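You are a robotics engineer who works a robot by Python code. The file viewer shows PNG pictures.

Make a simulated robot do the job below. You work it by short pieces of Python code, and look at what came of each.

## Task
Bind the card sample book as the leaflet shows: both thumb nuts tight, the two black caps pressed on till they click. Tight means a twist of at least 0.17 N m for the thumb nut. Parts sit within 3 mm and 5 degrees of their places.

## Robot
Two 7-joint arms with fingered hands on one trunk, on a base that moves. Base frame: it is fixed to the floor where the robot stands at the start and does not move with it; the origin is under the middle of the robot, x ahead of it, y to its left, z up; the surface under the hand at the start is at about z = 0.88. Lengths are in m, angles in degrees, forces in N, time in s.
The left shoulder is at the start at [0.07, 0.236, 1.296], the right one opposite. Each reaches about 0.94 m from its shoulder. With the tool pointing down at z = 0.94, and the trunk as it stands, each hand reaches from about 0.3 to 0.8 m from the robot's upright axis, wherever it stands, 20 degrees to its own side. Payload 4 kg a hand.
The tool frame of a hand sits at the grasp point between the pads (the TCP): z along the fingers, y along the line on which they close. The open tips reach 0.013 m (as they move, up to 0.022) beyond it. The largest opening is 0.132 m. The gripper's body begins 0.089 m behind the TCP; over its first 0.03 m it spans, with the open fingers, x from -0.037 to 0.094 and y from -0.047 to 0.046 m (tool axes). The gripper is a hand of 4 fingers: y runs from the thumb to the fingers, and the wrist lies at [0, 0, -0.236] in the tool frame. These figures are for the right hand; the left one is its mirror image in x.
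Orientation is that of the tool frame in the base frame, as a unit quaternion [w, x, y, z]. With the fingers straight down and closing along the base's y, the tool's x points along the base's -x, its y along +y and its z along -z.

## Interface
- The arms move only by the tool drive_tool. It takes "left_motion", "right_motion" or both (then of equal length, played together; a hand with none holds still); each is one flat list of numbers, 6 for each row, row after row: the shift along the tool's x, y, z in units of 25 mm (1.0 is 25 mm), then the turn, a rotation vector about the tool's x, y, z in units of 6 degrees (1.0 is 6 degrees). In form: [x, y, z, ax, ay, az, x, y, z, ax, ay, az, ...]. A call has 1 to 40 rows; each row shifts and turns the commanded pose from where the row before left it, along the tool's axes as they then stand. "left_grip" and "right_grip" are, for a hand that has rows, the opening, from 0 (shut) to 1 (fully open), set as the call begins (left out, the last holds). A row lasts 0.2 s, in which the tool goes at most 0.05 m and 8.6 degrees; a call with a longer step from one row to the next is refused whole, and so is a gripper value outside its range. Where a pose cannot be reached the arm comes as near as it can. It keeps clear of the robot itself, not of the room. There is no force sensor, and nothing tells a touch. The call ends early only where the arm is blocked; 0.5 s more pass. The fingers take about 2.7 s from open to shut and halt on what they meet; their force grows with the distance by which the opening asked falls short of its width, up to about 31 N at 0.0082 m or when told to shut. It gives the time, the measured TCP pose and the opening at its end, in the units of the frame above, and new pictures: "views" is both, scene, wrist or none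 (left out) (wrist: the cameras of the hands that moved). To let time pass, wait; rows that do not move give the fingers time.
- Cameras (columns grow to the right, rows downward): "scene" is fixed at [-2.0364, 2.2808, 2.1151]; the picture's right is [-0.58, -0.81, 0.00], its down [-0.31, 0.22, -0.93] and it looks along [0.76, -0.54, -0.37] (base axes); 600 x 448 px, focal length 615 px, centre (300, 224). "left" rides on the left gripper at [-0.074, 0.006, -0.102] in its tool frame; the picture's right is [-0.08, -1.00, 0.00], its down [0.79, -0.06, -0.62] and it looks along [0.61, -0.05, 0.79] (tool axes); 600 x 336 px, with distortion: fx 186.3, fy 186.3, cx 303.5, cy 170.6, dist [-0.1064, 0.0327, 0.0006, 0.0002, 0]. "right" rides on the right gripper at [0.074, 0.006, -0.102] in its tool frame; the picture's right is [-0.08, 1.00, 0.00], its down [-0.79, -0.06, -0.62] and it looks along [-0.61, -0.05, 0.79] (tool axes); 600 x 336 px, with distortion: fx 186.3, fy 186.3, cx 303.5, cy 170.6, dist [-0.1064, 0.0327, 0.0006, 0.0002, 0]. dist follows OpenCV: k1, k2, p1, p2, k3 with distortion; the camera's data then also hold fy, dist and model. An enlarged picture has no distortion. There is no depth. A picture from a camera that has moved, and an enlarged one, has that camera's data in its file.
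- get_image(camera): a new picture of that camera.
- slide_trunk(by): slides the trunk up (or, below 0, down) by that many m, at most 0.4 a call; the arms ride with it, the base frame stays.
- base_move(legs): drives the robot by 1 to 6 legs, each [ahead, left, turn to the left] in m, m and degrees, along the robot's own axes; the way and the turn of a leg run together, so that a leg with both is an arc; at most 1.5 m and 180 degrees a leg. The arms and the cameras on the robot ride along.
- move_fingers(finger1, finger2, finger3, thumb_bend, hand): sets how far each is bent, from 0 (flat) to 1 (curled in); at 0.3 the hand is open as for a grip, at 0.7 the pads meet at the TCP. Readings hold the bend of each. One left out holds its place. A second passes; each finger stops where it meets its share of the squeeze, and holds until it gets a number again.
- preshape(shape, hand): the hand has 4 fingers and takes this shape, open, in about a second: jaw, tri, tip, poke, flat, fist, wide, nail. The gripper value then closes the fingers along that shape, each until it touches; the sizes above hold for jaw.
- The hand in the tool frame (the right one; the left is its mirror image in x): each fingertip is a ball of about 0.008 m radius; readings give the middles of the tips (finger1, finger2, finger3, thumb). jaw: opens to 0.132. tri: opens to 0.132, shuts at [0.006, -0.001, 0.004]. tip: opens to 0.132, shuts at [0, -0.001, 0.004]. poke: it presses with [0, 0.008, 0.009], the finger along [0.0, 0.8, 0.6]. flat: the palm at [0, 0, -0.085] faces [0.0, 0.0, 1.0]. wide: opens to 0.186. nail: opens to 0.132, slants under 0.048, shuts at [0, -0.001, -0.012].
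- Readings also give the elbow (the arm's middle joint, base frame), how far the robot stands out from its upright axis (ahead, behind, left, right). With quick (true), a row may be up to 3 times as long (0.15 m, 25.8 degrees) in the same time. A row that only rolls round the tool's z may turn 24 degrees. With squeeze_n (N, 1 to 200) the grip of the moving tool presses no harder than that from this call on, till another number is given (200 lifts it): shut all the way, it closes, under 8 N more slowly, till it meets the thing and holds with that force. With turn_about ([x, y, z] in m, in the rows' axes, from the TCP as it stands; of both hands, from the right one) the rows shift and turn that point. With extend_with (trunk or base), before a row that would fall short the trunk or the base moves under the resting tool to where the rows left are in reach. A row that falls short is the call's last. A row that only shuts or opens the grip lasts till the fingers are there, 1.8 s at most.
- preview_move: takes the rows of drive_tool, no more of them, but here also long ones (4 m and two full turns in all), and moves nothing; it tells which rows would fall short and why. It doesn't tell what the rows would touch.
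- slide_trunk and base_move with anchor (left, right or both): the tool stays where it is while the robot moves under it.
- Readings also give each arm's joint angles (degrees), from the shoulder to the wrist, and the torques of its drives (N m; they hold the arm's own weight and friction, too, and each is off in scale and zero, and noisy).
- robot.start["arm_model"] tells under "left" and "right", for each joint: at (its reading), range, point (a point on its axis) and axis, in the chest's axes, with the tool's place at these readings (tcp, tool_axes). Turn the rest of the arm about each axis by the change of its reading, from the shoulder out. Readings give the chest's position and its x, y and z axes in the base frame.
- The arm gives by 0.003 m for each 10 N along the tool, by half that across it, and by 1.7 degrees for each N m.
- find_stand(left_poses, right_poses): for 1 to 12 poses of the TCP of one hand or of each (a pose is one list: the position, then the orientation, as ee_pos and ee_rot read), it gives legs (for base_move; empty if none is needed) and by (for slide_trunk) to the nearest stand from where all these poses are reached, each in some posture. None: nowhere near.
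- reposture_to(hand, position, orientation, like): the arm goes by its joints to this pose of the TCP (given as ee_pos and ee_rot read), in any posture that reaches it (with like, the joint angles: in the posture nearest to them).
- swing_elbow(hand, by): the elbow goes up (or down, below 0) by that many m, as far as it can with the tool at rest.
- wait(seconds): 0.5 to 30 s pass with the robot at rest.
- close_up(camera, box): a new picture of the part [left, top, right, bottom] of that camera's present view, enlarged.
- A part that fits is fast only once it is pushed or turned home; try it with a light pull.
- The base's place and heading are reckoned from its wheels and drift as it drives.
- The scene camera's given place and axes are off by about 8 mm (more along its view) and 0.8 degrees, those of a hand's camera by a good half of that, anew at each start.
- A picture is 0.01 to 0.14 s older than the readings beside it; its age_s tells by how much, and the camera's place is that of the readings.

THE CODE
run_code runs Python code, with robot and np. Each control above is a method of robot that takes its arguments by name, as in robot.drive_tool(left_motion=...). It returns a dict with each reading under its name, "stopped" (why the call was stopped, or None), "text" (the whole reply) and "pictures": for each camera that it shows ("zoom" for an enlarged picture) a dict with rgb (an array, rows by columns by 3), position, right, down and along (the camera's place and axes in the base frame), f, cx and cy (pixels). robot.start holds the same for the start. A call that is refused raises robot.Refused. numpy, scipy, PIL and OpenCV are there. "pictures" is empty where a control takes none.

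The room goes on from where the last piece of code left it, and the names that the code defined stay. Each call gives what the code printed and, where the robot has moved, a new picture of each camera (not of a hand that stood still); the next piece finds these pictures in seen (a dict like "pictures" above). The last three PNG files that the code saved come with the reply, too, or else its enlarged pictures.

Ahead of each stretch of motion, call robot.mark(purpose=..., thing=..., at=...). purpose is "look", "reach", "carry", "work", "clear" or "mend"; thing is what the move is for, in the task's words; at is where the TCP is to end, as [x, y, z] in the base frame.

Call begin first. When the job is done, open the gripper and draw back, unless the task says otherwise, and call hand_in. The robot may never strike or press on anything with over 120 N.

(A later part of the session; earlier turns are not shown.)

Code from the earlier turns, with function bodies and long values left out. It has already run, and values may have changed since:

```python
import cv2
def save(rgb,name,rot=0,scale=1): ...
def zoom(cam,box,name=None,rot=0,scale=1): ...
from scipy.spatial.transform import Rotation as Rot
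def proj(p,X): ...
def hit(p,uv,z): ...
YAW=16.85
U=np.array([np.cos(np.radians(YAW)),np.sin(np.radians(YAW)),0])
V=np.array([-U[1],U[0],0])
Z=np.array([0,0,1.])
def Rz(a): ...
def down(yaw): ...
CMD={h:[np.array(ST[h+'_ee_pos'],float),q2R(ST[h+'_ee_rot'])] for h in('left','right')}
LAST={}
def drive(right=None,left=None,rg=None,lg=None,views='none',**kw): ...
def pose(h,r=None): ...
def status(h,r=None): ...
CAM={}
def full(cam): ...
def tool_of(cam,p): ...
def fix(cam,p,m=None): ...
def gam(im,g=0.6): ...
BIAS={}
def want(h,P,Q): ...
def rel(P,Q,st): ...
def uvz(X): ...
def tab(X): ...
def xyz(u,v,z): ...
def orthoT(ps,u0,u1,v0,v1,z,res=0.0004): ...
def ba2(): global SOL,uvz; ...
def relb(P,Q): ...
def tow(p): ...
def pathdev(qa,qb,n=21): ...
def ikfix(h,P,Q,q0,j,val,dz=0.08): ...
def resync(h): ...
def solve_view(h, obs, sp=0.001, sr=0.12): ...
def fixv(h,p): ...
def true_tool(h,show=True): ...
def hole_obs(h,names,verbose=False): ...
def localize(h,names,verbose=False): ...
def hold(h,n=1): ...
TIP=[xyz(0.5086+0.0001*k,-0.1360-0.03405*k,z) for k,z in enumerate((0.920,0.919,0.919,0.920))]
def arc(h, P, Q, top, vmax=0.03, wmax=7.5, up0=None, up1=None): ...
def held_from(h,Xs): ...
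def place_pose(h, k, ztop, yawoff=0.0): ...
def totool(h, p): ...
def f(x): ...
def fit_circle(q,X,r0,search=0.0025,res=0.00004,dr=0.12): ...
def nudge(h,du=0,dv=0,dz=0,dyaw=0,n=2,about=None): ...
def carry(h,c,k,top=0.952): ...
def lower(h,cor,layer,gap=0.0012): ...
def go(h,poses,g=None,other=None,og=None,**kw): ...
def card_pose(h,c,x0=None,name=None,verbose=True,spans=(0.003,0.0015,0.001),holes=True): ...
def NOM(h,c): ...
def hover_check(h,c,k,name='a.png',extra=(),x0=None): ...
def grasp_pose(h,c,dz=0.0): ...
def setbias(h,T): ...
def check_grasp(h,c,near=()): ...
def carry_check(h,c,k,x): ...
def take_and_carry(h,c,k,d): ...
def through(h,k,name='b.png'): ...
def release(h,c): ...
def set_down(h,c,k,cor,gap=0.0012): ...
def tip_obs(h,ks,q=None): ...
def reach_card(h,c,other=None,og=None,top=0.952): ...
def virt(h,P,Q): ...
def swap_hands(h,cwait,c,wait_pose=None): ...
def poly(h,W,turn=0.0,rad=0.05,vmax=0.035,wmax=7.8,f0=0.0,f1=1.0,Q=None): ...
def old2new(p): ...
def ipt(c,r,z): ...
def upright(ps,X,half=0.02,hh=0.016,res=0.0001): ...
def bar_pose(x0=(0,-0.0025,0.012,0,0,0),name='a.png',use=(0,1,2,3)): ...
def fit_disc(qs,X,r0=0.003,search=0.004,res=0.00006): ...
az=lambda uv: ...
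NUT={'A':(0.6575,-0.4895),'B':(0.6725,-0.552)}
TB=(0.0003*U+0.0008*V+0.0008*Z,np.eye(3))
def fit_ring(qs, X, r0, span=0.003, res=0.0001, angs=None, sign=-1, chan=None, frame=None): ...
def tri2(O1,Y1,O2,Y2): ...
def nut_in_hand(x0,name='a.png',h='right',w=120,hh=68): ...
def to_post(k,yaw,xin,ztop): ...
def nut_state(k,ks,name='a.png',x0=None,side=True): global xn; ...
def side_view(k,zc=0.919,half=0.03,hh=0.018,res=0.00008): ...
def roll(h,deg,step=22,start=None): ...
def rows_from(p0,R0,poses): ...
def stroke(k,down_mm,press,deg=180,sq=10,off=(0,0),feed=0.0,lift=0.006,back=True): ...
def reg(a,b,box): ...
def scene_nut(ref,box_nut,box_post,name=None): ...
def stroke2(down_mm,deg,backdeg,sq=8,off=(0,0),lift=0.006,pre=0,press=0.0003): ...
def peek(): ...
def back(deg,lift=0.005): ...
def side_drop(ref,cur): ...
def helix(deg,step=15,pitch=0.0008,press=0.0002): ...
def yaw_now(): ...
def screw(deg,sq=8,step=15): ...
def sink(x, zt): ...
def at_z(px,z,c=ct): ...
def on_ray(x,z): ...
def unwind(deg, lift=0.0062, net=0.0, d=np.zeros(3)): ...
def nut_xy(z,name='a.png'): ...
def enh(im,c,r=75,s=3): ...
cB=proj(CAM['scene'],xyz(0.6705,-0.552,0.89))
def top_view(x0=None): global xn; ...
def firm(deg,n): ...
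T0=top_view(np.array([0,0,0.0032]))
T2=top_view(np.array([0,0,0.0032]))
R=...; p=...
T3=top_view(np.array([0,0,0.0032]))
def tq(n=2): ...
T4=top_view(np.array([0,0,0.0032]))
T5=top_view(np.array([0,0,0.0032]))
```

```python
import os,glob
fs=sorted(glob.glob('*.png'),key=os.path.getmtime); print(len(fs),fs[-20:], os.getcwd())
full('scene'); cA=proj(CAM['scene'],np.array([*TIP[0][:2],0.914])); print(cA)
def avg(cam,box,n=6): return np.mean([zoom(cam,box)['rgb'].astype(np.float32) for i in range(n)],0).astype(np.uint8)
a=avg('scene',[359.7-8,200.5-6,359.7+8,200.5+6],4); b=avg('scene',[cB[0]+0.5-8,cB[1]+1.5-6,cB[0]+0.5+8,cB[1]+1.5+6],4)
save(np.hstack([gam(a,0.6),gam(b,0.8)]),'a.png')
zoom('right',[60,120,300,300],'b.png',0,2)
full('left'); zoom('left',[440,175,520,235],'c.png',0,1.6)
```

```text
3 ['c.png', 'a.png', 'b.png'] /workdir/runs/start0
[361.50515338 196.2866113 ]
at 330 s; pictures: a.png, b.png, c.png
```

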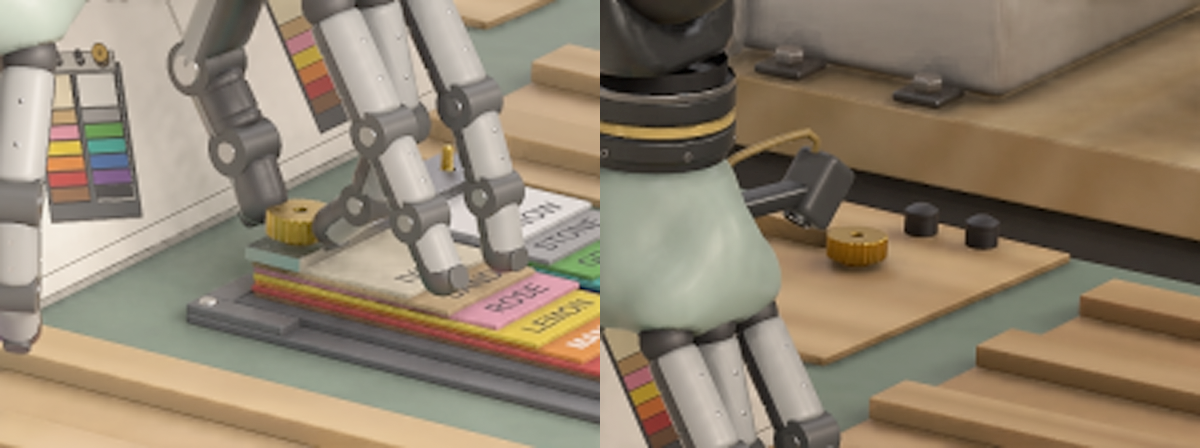

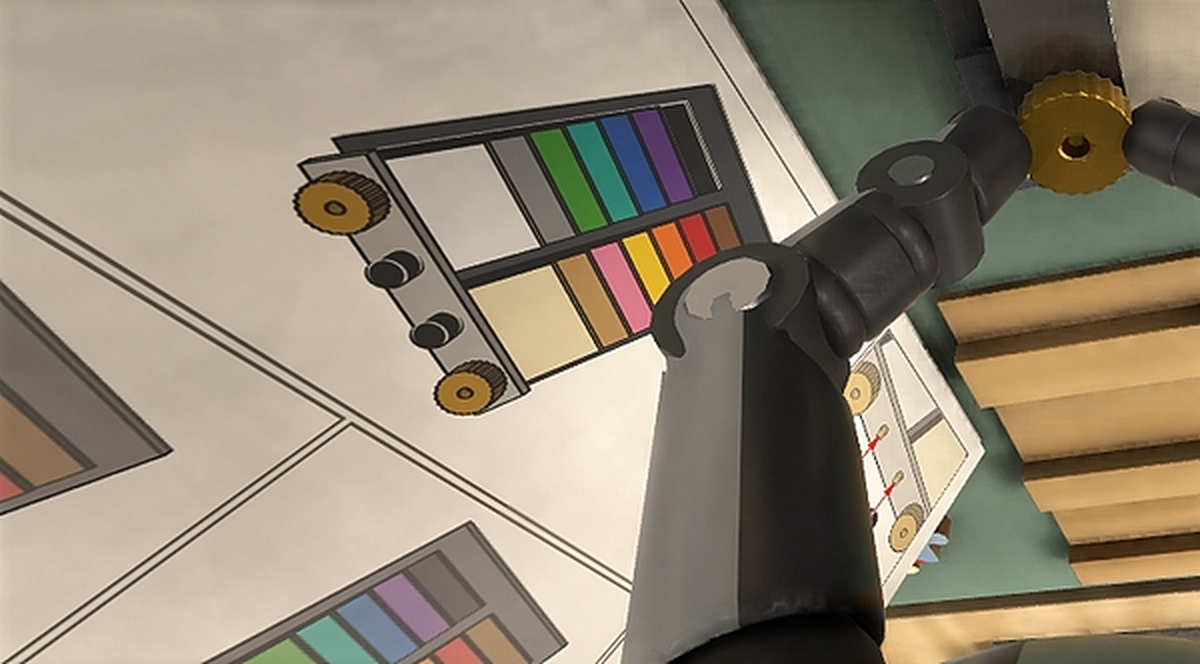

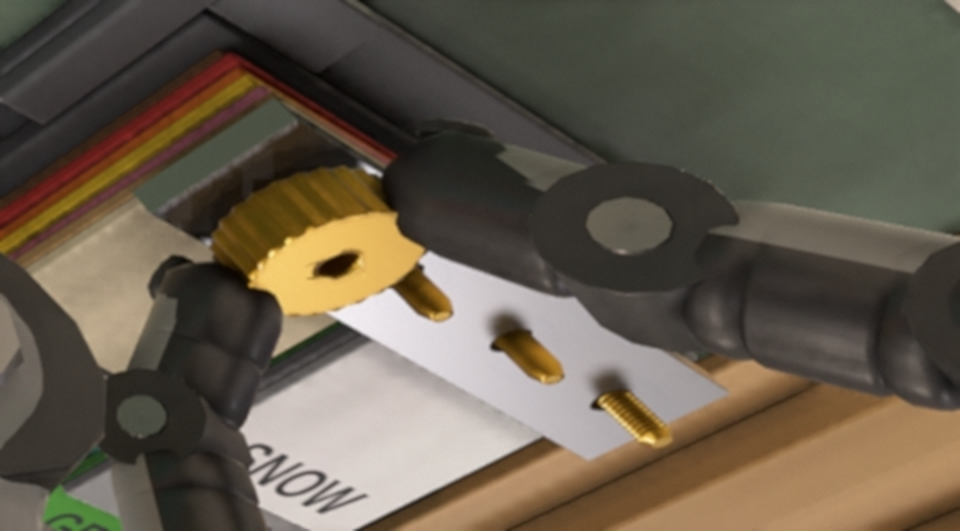

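```python
print(TB)
PB=BIAS['right']; 
robot.mark(purpose='clear',thing='thumb nut',at=[float(v) for v in CMD['right'][0]+0.03*Z])
drive(hold('right',1),rg=0.034/0.132,squeeze_n=8); status('right'); print(tab(CMD['right'][0]))
BIAS['right']=TB
NB=xyz(0.6705,-0.552,0.918); Pc,Qc=want('right',NB,down(YAW+135)); p0=CMD['right'][0]
rows=poly('right',[np.array([p0[0],p0[1],0.958]),xyz(0.503,-0.52,0.958),np.array([Pc[0],Pc[1],0.958]),Pc],rad=[0.02,0.08,0.03],vmax=0.04,Q=Qc,turn=55,f0=0.1,f1=0.85)
print(len(rows)); print(np.array([tab(p) for p,_ in rows]).round(3))
print(robot.preview_move(right_motion=rows_from(*CMD['right'],rows))['text'][:600])
```

```text
(array([6.72701694e-05, 8.51748040e-04, 8.00000000e-04]), array([[1., 0., 0.],
       [0., 1., 0.],
       [0., 0., 1.]]))
right t 331.8 uvz [ 0.5088 -0.1367  0.9235] err mm [-0.9  0.3  2. ] rot err [-0.01  0.2  -0.13] w 0.0351
  tips [[0.0229, 0.0998, -0.0104], [-0.0002, 0.0247, 0.0058], [-0.0233, 0.0971, -0.0063], [0.0002, -0.0272, 0.0028]] q [89.2, -0.6, -115.2, 84.8, -64.8, 1.4, 8.9] tq [19.33, 0.71, 9.41, -0.55, 0.11, 0.11, -0.13]
[ 0.50727689 -0.13706473  0.92152602]
21
[[ 0.507 -0.137  0.925]
 [ 0.507 -0.137  0.934]
 [ 0.507 -0.14   0.95 ]
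 [ 0.507 -0.159  0.958]
 [ 0.507 -0.187  0.958]
 [ 0.506 -0.222  0.958]
 [ 0.506 -0.262  0.958]
 [ 0.505 -0.302  0.958]
 [ 0.505 -0.342  0.958]
 [ 0.505 -0.382  0.958]
 [ 0.504 -0.422  0.958]
 [ 0.505 -0.462  0.958]
 [ 0.519 -0.499  0.958]
 [ 0.549 -0.525  0.958]
 [ 0.587 -0.537  0.958]
 [ 0.621 -0.543  0.958]
 [ 0.649 -0.549  0.957]
 [ 0.667 -0.552  0.945]
 [ 0.67  -0.553  0.93 ]
 [ 0.67  -0.553  0.92 ]
 [ 0.67  -0.553  0.917]]
every row is in reach
right fingertips at the last pose, as now bent (base frame): [[0.771, -0.444, 0.928], [0.787, -0.368, 0.913], [0.732, -0.42, 0.927], [0.812, -0.322, 0.915]]
at 332 s; pictures: scene, right
```

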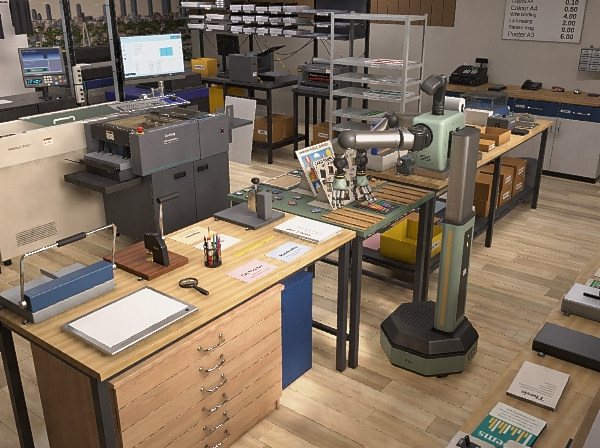

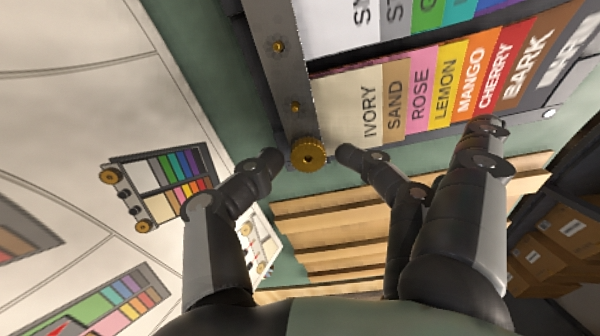

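```python
robot.mark(purpose='reach',thing='thumb nut',at=[float(v) for v in xyz(0.6705,-0.552,0.898)])
drive(rows); status('right')
xn=nut_in_hand(np.array([0.0,0,0.023]),'a.png'); HB=[fix('right',zoom('right',[200,60,420,184]))]; full('right'); zoom('right',[200,0,480,200],'b.png',0,2)
```

```text
right t 337.3 uvz [ 0.6722 -0.5523  0.9189] err mm [-0.5  0.4  1.7] rot err [-0.1   0.06 -0.22] w 0.0344
  tips [[0.0229, 0.0998, -0.0104], [-0.0002, 0.0247, 0.0058], [-0.0233, 0.1025, -0.0119], [0.0002, -0.0272, 0.0028]] q [91.1, 37.8, -123.7, 65.1, -59.8, 13.9, -101.1] tq [20.28, -0.89, 7.4, -2.63, 0.2, 0.16, -0.1]
nut top in tool [ 2.58  0.81 20.27] fit 0.166
at 337 s; pictures: scene, right, a.png, b.png
```

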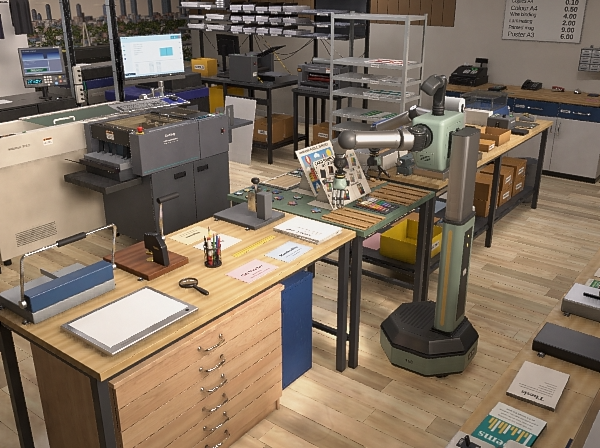

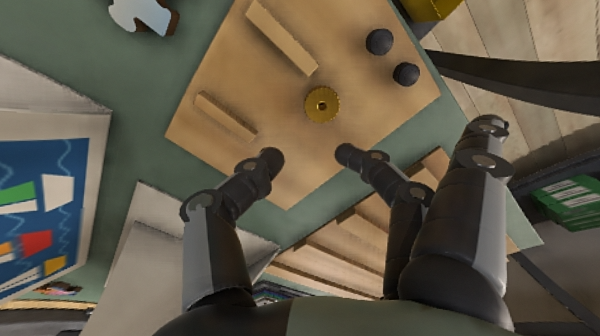

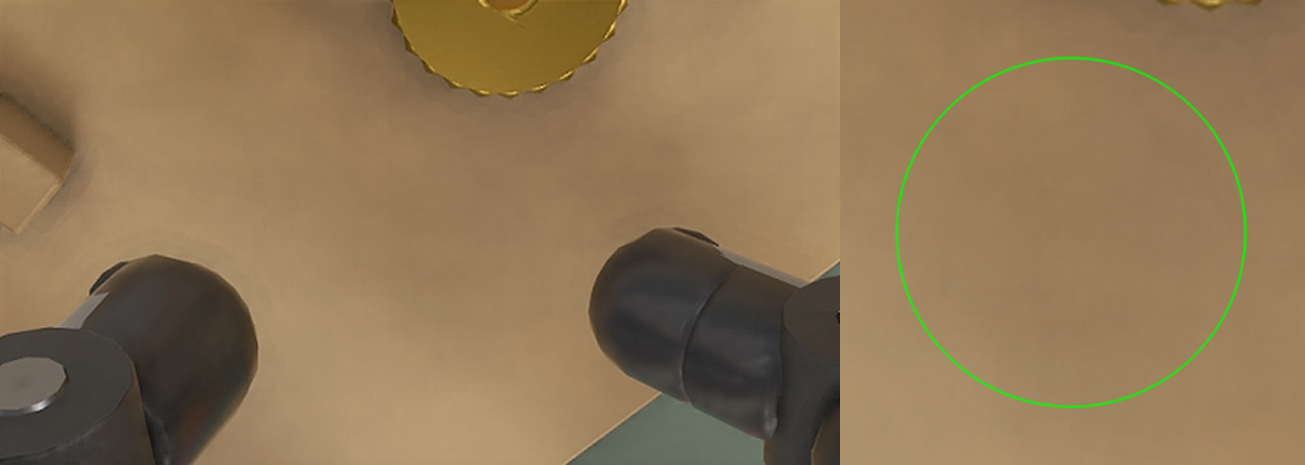

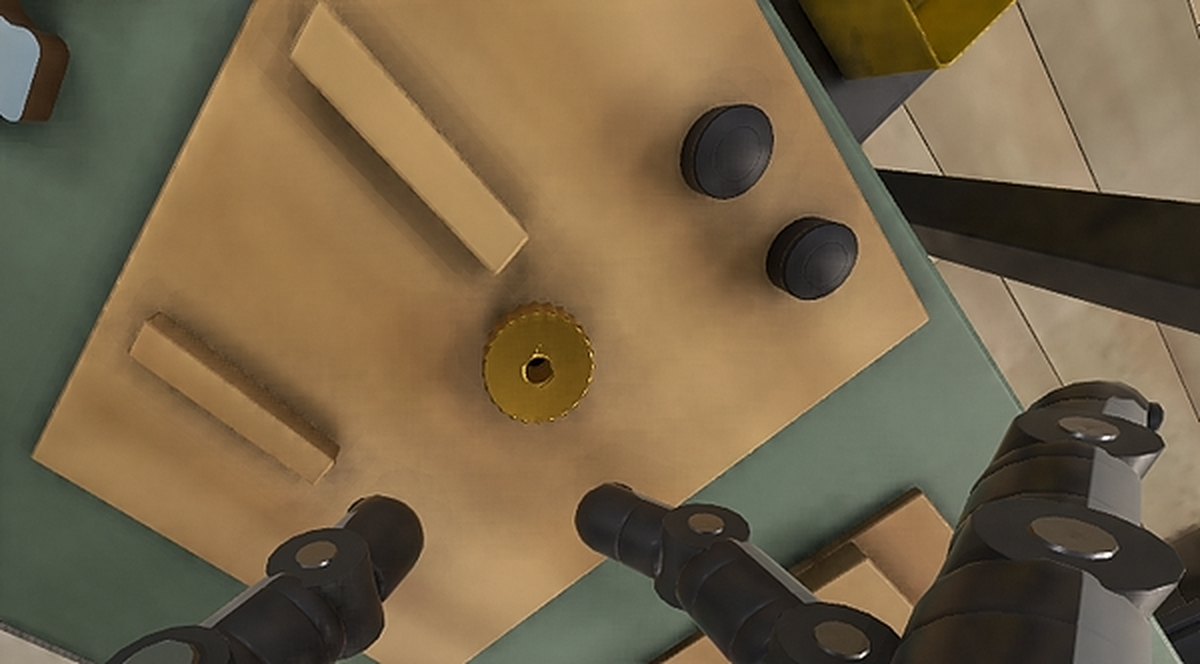

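```python
ct=totool('right',CAM['right']); x0=hit(ct,np.array([322,105.]),0.023); print(x0*1000, NUT)
xn=nut_in_hand(x0,'a.png'); P,R=tool_of('right',CAM['right']); print('nut',tab(P+R@xn),'tcp',tab(P))
q=fix('right',CAM['right'])
for px in ((380,42),(407,74)): print([tab(hit(q,np.array(px,float),z)).round(4) for z in (0.895,0.897)])
HB=[fix('right',zoom('right',[230,0,450,124]))]; HBc=fix('right',zoom('right',[340,15,440,100]))
im=orthoT(HB,0.63,0.74,-0.66,-0.53,0.895,0.00015); save(gam(im,0.8),'b.png'); save(gam(HBc['rgb'],0.55),'c.png',0,1.5)
```

```text
[30.28600946 10.30541639 23.        ] {'A': (0.6575, -0.4895), 'B': (0.6725, -0.552)}
nut top in tool [29.44 10.53 22.17] fit 0.074
nut [ 0.68388162 -0.58158542  0.89756996] tcp [ 0.67063205 -0.55326096  0.91972539]
[array([ 0.6846, -0.6321,  0.895 ]), array([ 0.6852, -0.6317,  0.897 ])]
[array([ 0.6571, -0.6332,  0.895 ]), array([ 0.6581, -0.6328,  0.897 ])]
at 337 s; pictures: a.png, b.png, c.png
```

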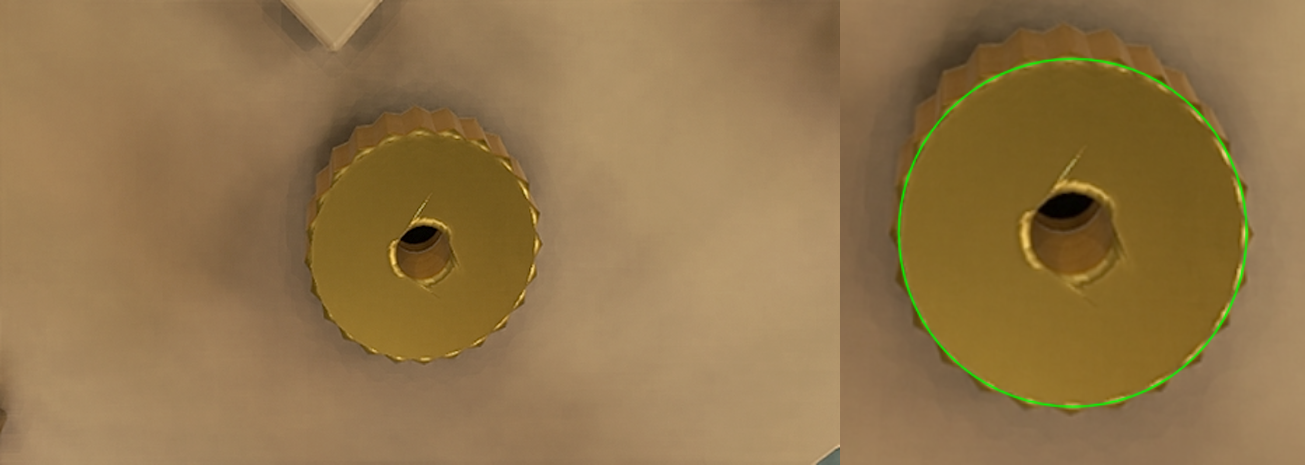

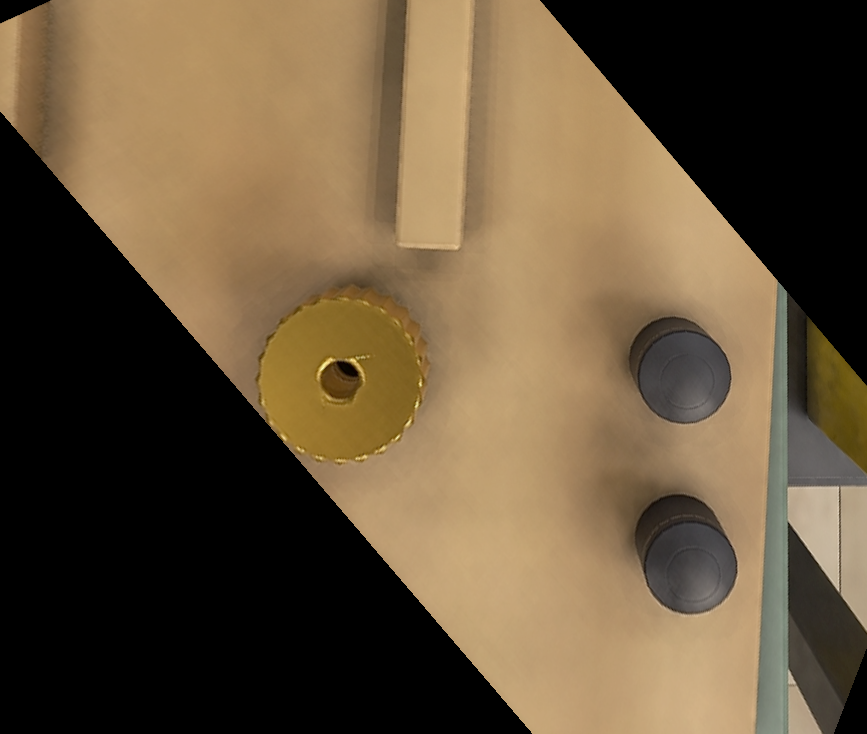

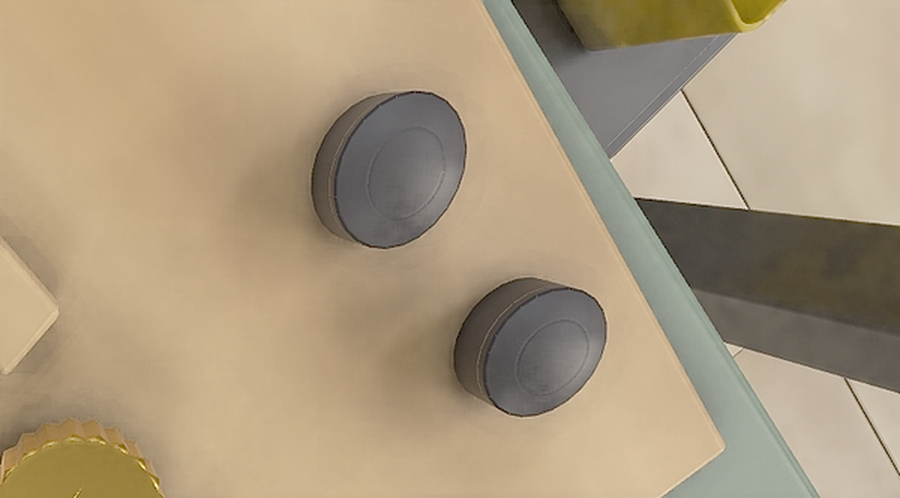

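```python
NB=P+R@xn
robot.mark(purpose='reach',thing='thumb nut',at=[float(NB[0]),float(NB[1]),0.899])
p,Rc=CMD['right']; d=Rc@np.array([xn[0]-0.0006,xn[1],0]); d[2]=0
rows=poly('right',[p+d-0.003*Z,p+d-0.011*Z],rad=0.008,vmax=0.014,turn=-7)
print(len(rows)); drive(rows); xn=nut_in_hand(np.array([0.0,0,0.012]),'a.png'); status('right')
s0=robot.start['pictures']['scene']['rgb']; s1=full('scene'); s1=CAM['scene']['rgb']
save(np.hstack([cv2.resize(s[168:190,362:392],None,fx=18,fy=18,interpolation=cv2.INTER_CUBIC) for s in (s0,s1)]),'b.png')
```

```text
4
nut top in tool [-0.4   0.24 11.35] fit 0.075
right t 338.5 uvz [ 0.6868 -0.5811  0.9073] err mm [ 1.2 -0.5  1.1] rot err [0.16 0.44 0.21] w 0.0344
  tips [[0.0229, 0.0998, -0.0104], [-0.0002, 0.0247, 0.0058], [-0.0233, 0.1025, -0.0119], [0.0002, -0.0272, 0.0028]] q [88.2, 35.9, -123.8, 55.5, -59.5, 17.8, -100.4] tq [21.74, 1.34, 6.37, -3.06, 0.18, -0.04, 0.03]
at 339 s; pictures: scene, right, a.png, b.png
```

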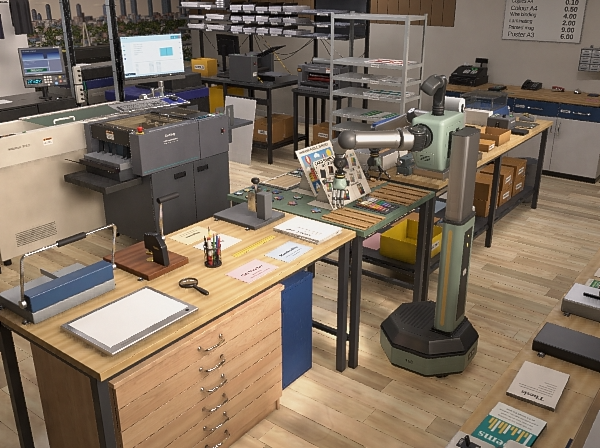

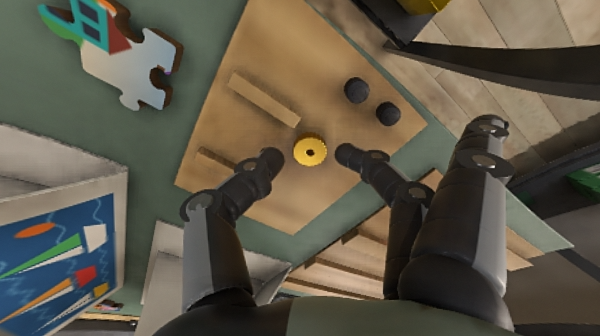

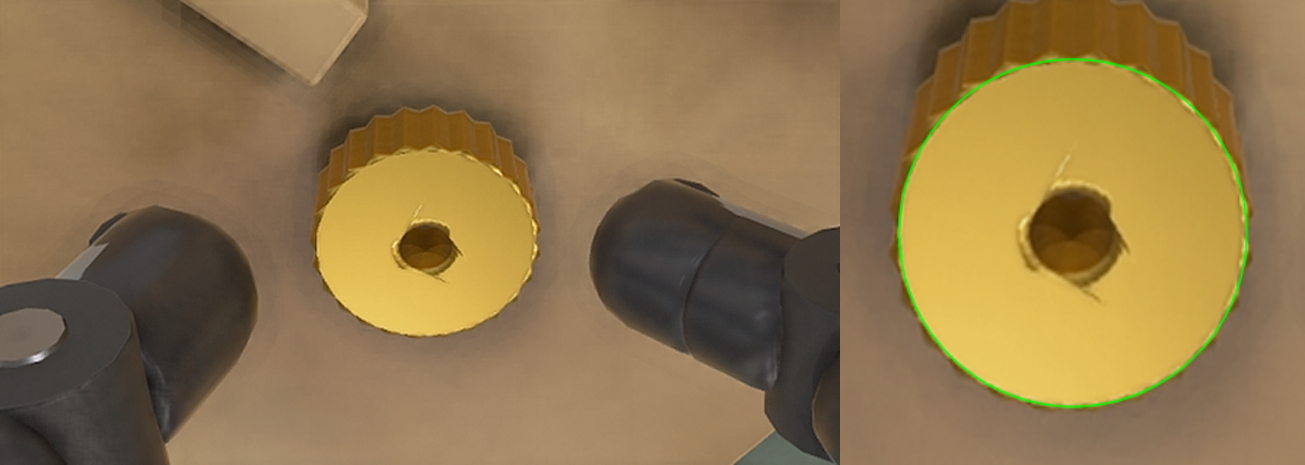

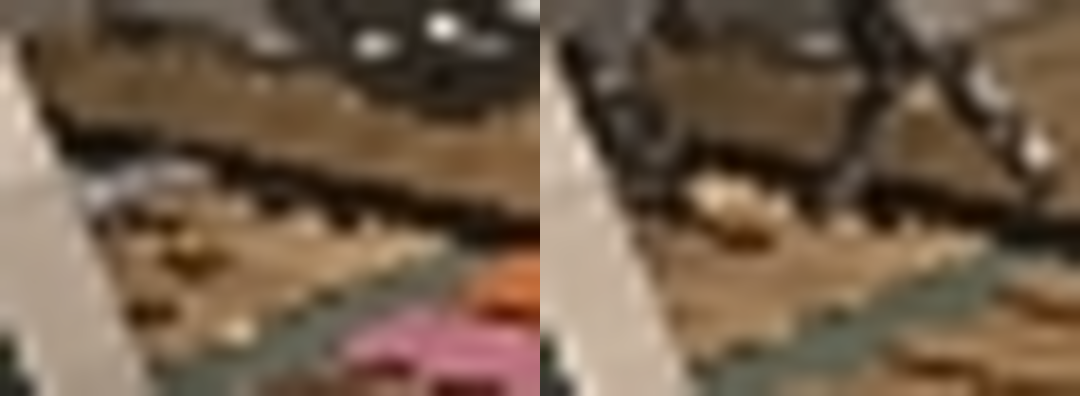

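```python
p,Rc=CMD['right']; d=Rc@np.array([xn[0]-0.0001,xn[1],0])*0.8; d[2]=0; dz=xn[2]-0.0028
drive([(p+d-dz*0.45*Z,Rc),(p+d-dz*0.85*Z,Rc),(p+d-dz*Z,Rc)])
xn=nut_in_hand(np.array([0.0,0,0.003]),'a.png')
if abs(xn[0])<0.0012 and abs(xn[1])<0.0015:
    r=drive(hold('right',1),rg=0.0,squeeze_n=8); print(r['right_gripper_width'])
    robot.mark(purpose='carry',thing='thumb nut',at=[float(TIP[3][0]),float(TIP[3][1]),0.927])
    drive(nudge('right',dz=0.016,n=2)); status('right')
    xn=nut_in_hand(xn,'b.png')
```

```text
nut top in tool [0.27 0.91 3.21] fit 0.072
0.0198
right t 341.8 uvz [ 0.6852 -0.5811  0.9148] err mm [ 0.1 -0.7  1.1] rot err [0.07 0.51 0.21] w 0.0198
  tips [[0.0235, 0.078, 0.0032], [-0.0008, 0.0175, 0.0049], [-0.0231, 0.0793, 0.0028], [-0.0001, -0.0197, 0.0026]] q [89.1, 36.5, -123.6, 56.7, -60.3, 17.5, -100.2] tq [21.36, -0.46, 6.29, -3.63, 0.08, 0.12, -0.11]
nut top in tool [-0.1  -0.46  3.03] fit 0.107
at 342 s; pictures: scene, right, a.png, b.png
```

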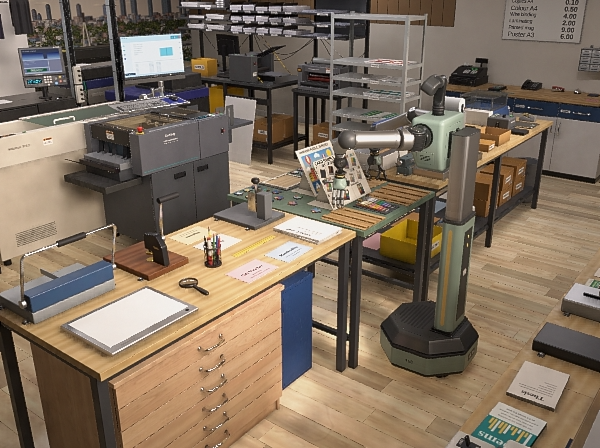

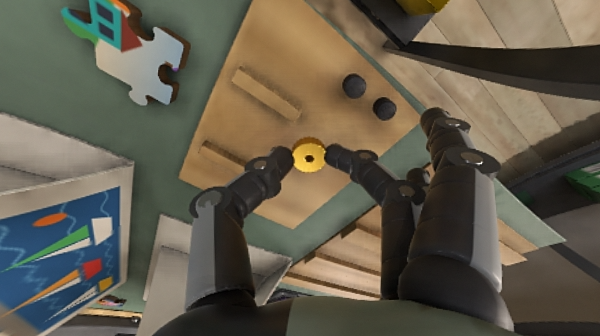

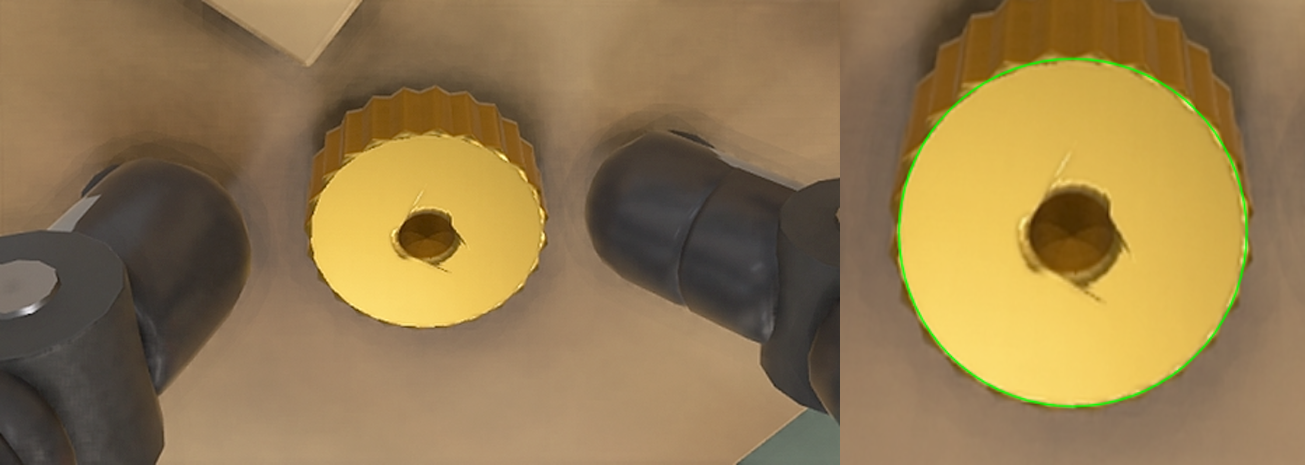

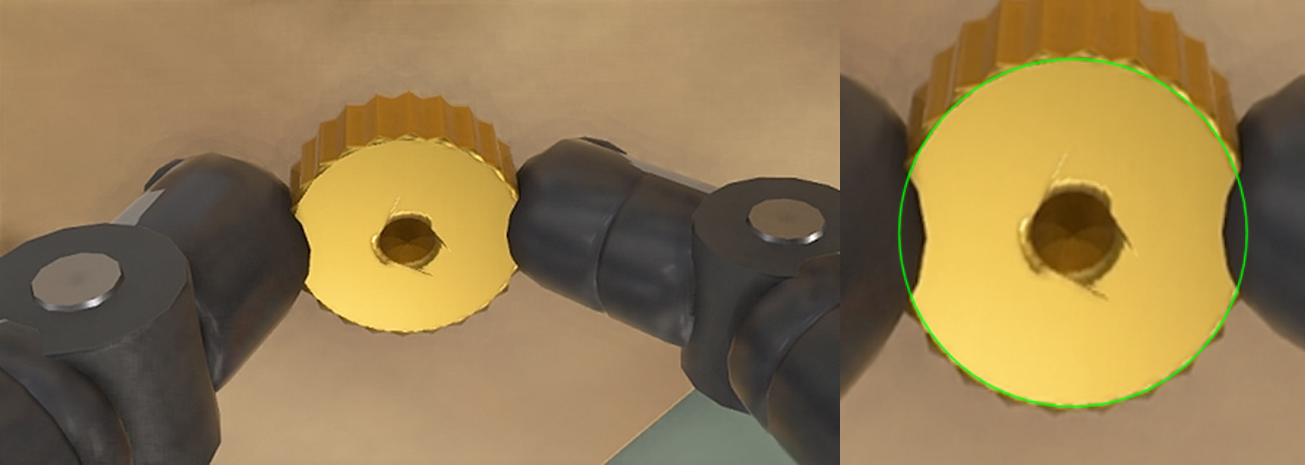

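```python
BIAS['right']=(0.0008*U+0.0005*V+0.0018*Z,Rot.from_rotvec(np.radians(0.2)*V).as_matrix())
rows=to_post(3,212,xn,0.9345); print(len(rows)); print(np.array([tab(p) for p,_ in rows]).round(3).tolist())
pv=robot.preview_move(right_motion=rows_from(*CMD['right'],rows))['text']; print(pv[:200])
if pv.startswith('every row'):
    drive(rows); status('right'); nut_state(3,[[2],[1]],side=False); save(side_view(3,0.922),'b.png')
```

```text
21
[[0.683, -0.58, 0.916], [0.683, -0.58, 0.925], [0.682, -0.58, 0.939], [0.671, -0.578, 0.954], [0.647, -0.574, 0.958], [0.616, -0.569, 0.958], [0.582, -0.564, 0.958], [0.548, -0.553, 0.958], [0.521, -0.531, 0.958], [0.507, -0.5, 0.958], [0.504, -0.465, 0.958], [0.505, -0.43, 0.958], [0.506, -0.395, 0.958], [0.506, -0.36, 0.958], [0.507, -0.325, 0.958], [0.507, -0.294, 0.958], [0.508, -0.269, 0.958], [0.508, -0.249, 0.956], [0.508, -0.24, 0.947], [0.508, -0.239, 0.939], [0.508, -0.239, 0.936]]
every row is in reach
right fingertips at the last pose, as now bent (base frame): [[0.63, -0.124, 0.935], [0.57, -0.1, 0.933], [0.601, -0.159, 0.935], [0.542, -0.075, 0.935]]
right t 347.0 uvz [ 0.5106 -0.24    0.9374] err mm [-0.3 -1.1  1.7] rot err [ 0.13  0.1  -0.24] w 0.0198
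  tips [[0.0235, 0.078, 0.0032], [-0.0008, 0.0175, 0.0049], [-0.0232, 0.0775, 0.0041], [-0.0001, -0.0197, 0.0026]] q [93.2, 15.7, -116.7, 100.4, -63.9, -1.8, -125.2] tq [19.58, -0.03, 9.4, -0.17, 0.12, -0.02, -0.1]
nut top in tool [ 0.23 -0.56  2.93] fit 0.104
tip 2 [0.48 0.22] r 1.01 sc 0.69
tip 1 [ 0.8  -0.08] r 1.09 sc 0.84
right true tcp [ 0.5083 -0.2381  0.9384] bias [-0.16  0.86  2.63] [ 0.04  0.22 -0.17] tilt [4.000e-02 1.000e-02 3.183e+01] | view corr [-0.14 -0.14  0.86] [0.04 0.01 0.12]
rms 0.9 nut top - tip [-0.73  0.62 15.43]
at 347 s; pictures: scene, right, a.png, b.png
```

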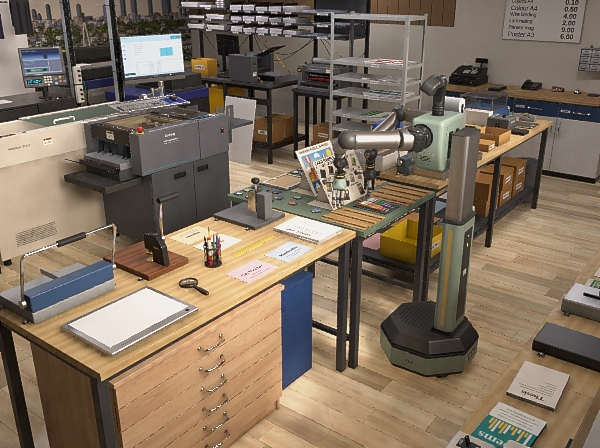

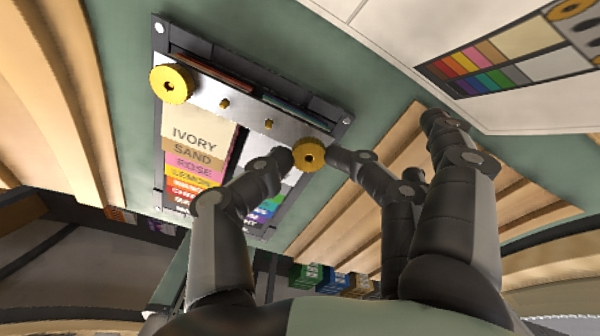

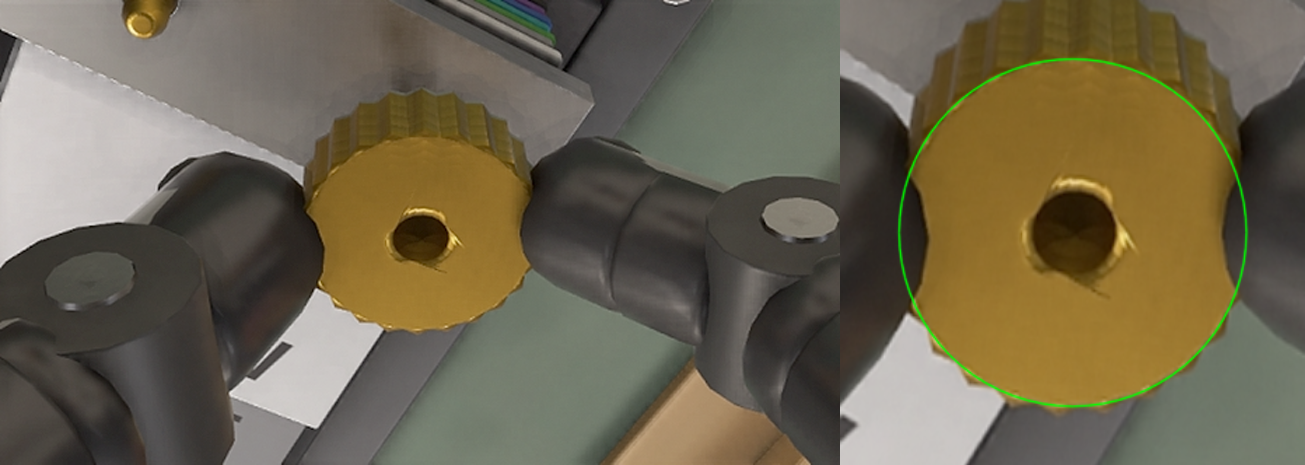

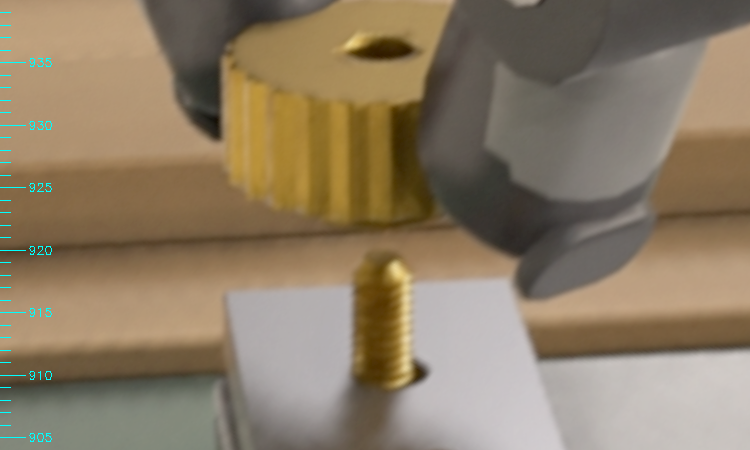

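```python
p,Rc=CMD['right']; d=0.0003*U-0.0009*V
drive([(p+d-0.002*Z,Rc),(p+d-0.005*Z,Rc),(p+d-0.008*Z,Rc)]); status('right'); nut_state(3,[[2],[1]],side=False); save(side_view(3,0.919),'b.png')
```

```text
right t 348.0 uvz [ 0.5123 -0.2403  0.9306] err mm [ 1.2 -0.5  2.9] rot err [ 0.    0.2  -0.24] w 0.0198
  tips [[0.0235, 0.078, 0.0032], [-0.0008, 0.0175, 0.0049], [-0.0232, 0.0775, 0.0041], [-0.0001, -0.0197, 0.0026]] q [92.3, 15.5, -117.2, 99.6, -63.3, -2.3, -125.8] tq [19.04, 0.14, 9.05, -0.1, 0.23, -0.09, -0.11]
nut top in tool [ 0.73 -0.58  2.15] fit 0.111
tip 2 [ 0.3  -0.08] r 1.01 sc 0.69
tip 1 [ 0.52 -0.22] r 1.09 sc 0.86
right true tcp [ 0.5088 -0.239   0.9304] bias [0.05 0.86 2.69] [-0.05  0.23 -0.17] tilt [-0.04  0.04 31.83] | view corr [-0.16  0.1   0.36] [0.04 0.01 0.08]
rms 0.61 nut top - tip [0.19 0.   8.27]
at 348 s; pictures: scene, right, a.png, b.png
```

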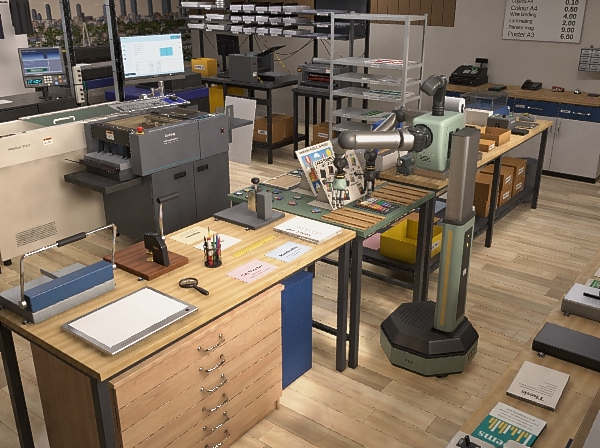

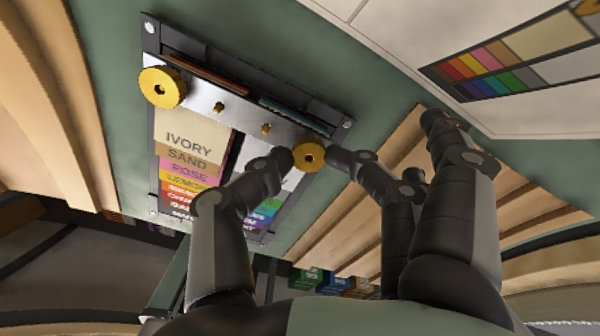

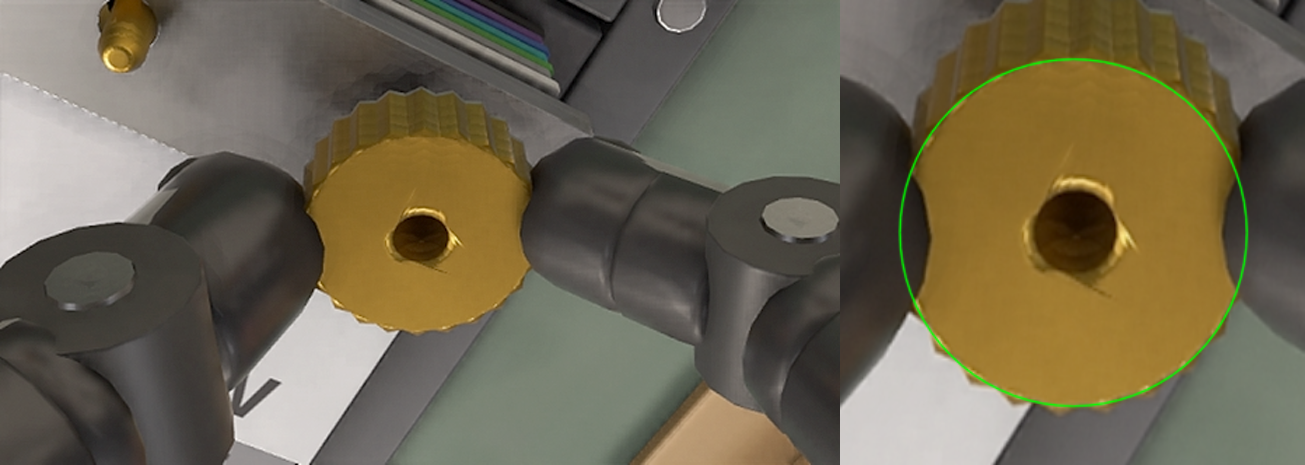

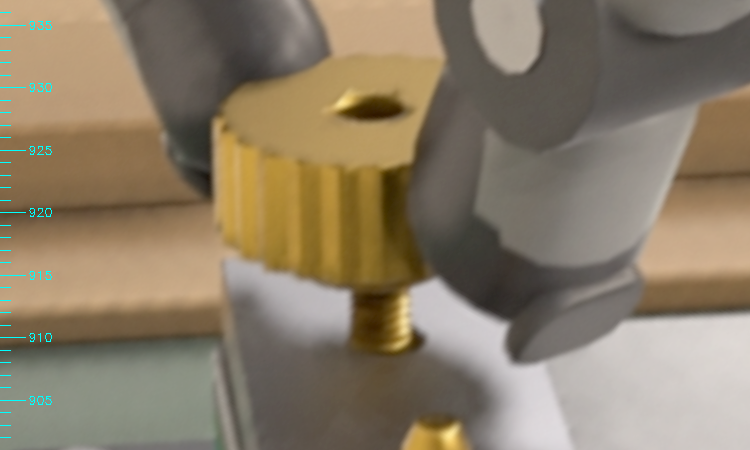

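```python
p,Rc=CMD['right']; d=-0.0005*U
drive([(p+d-0.002*Z,Rc),(p+d-0.0040*Z,Rc)]); status('right'); nut_state(3,[[2],[1]],side=False); sB0=side_view(3,0.919); save(sB0,'b.png')
```

```text
right t 348.7 uvz [ 0.5113 -0.2414  0.9268] err mm [ 0.7 -1.6  3.1] rot err [ 0.    0.2  -0.24] w 0.0198
  tips [[0.0235, 0.078, 0.0032], [-0.0008, 0.0175, 0.0049], [-0.0232, 0.0775, 0.0041], [-0.0001, -0.0197, 0.0026]] q [92.0, 15.4, -117.4, 99.3, -63.1, -2.5, -125.9] tq [19.6, -0.51, 8.93, -0.63, 0.32, -0.08, -0.14]
nut top in tool [ 0.14 -0.63  2.15] fit 0.082
tip 2 [ 1.18 -0.02] r 1.01 sc 0.74
tip 1 [ 1.48 -0.2 ] r 1.09 sc 0.87
right true tcp [ 0.5082 -0.239   0.9271] bias [-0.03  0.91  3.37] [ 0.02  0.24 -0.21] tilt [3.000e-02 4.000e-02 3.179e+01] | view corr [-0.97  0.08  0.46] [0.05 0.02 0.13]
rms 0.81 nut top - tip [-0.91 -0.21  4.95]
at 349 s; pictures: scene, right, a.png, b.png
```

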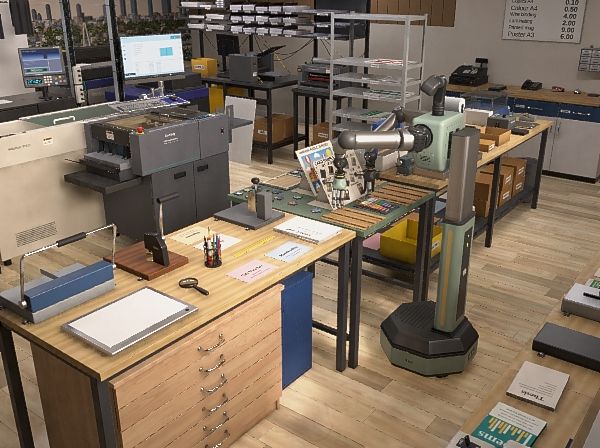

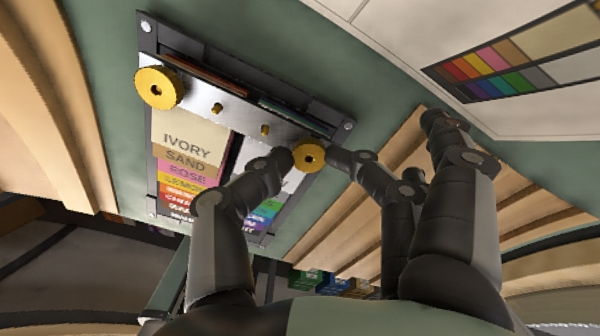

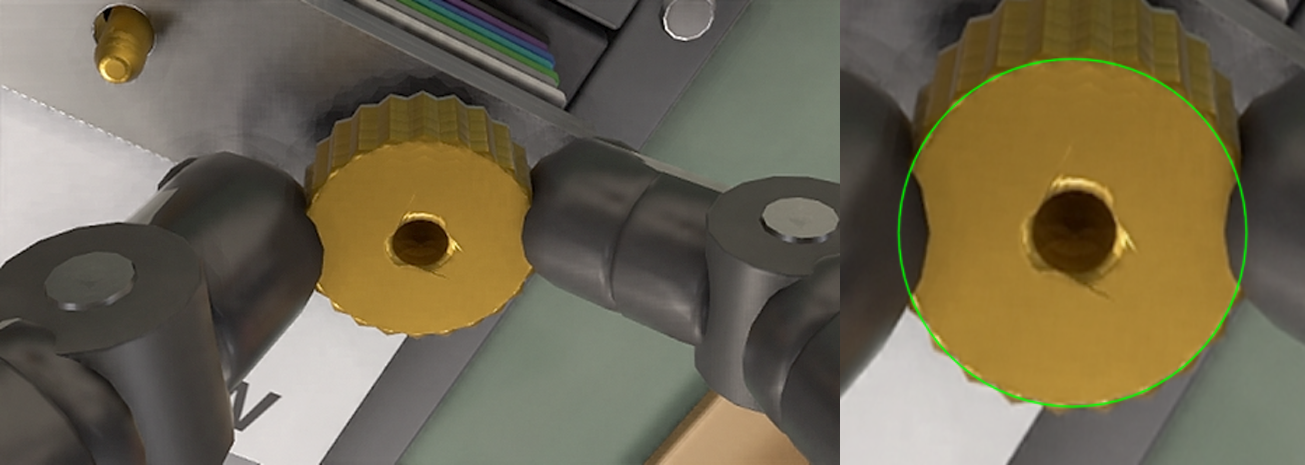

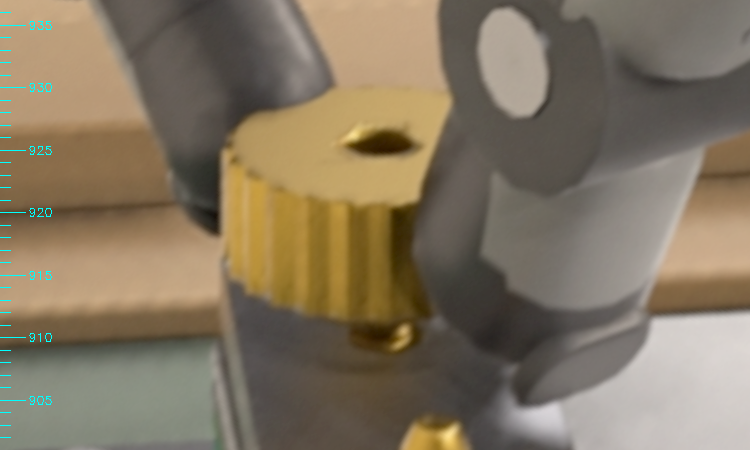

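```python
robot.mark(purpose='work',thing='thumb nut',at=[float(TIP[3][0]),float(TIP[3][1]),0.925])
r=drive(helix(245,15,pitch=0.0009,press=0.0)); status('right'); full('right'); pk=peek(); save(pk,'c.png'); sB1=side_view(3,0.919); save(sB1,'b.png')
```

```text
right t 353.1 uvz [ 0.5126 -0.24    0.9264] err mm [ 2.  -0.2  3.3] rot err [0.2  0.36 0.05] w 0.0194
  tips [[0.0233, 0.0777, 0.0037], [-0.0008, 0.0175, 0.0049], [-0.0232, 0.0775, 0.0041], [-0.0001, -0.0197, 0.0026]] q [83.5, 18.4, -106.4, 97.1, -72.1, -8.5, 114.3] tq [18.21, 0.48, 8.52, 1.08, -0.52, 0.2, -0.07]
at 353 s; pictures: scene, right, c.png, b.png
```

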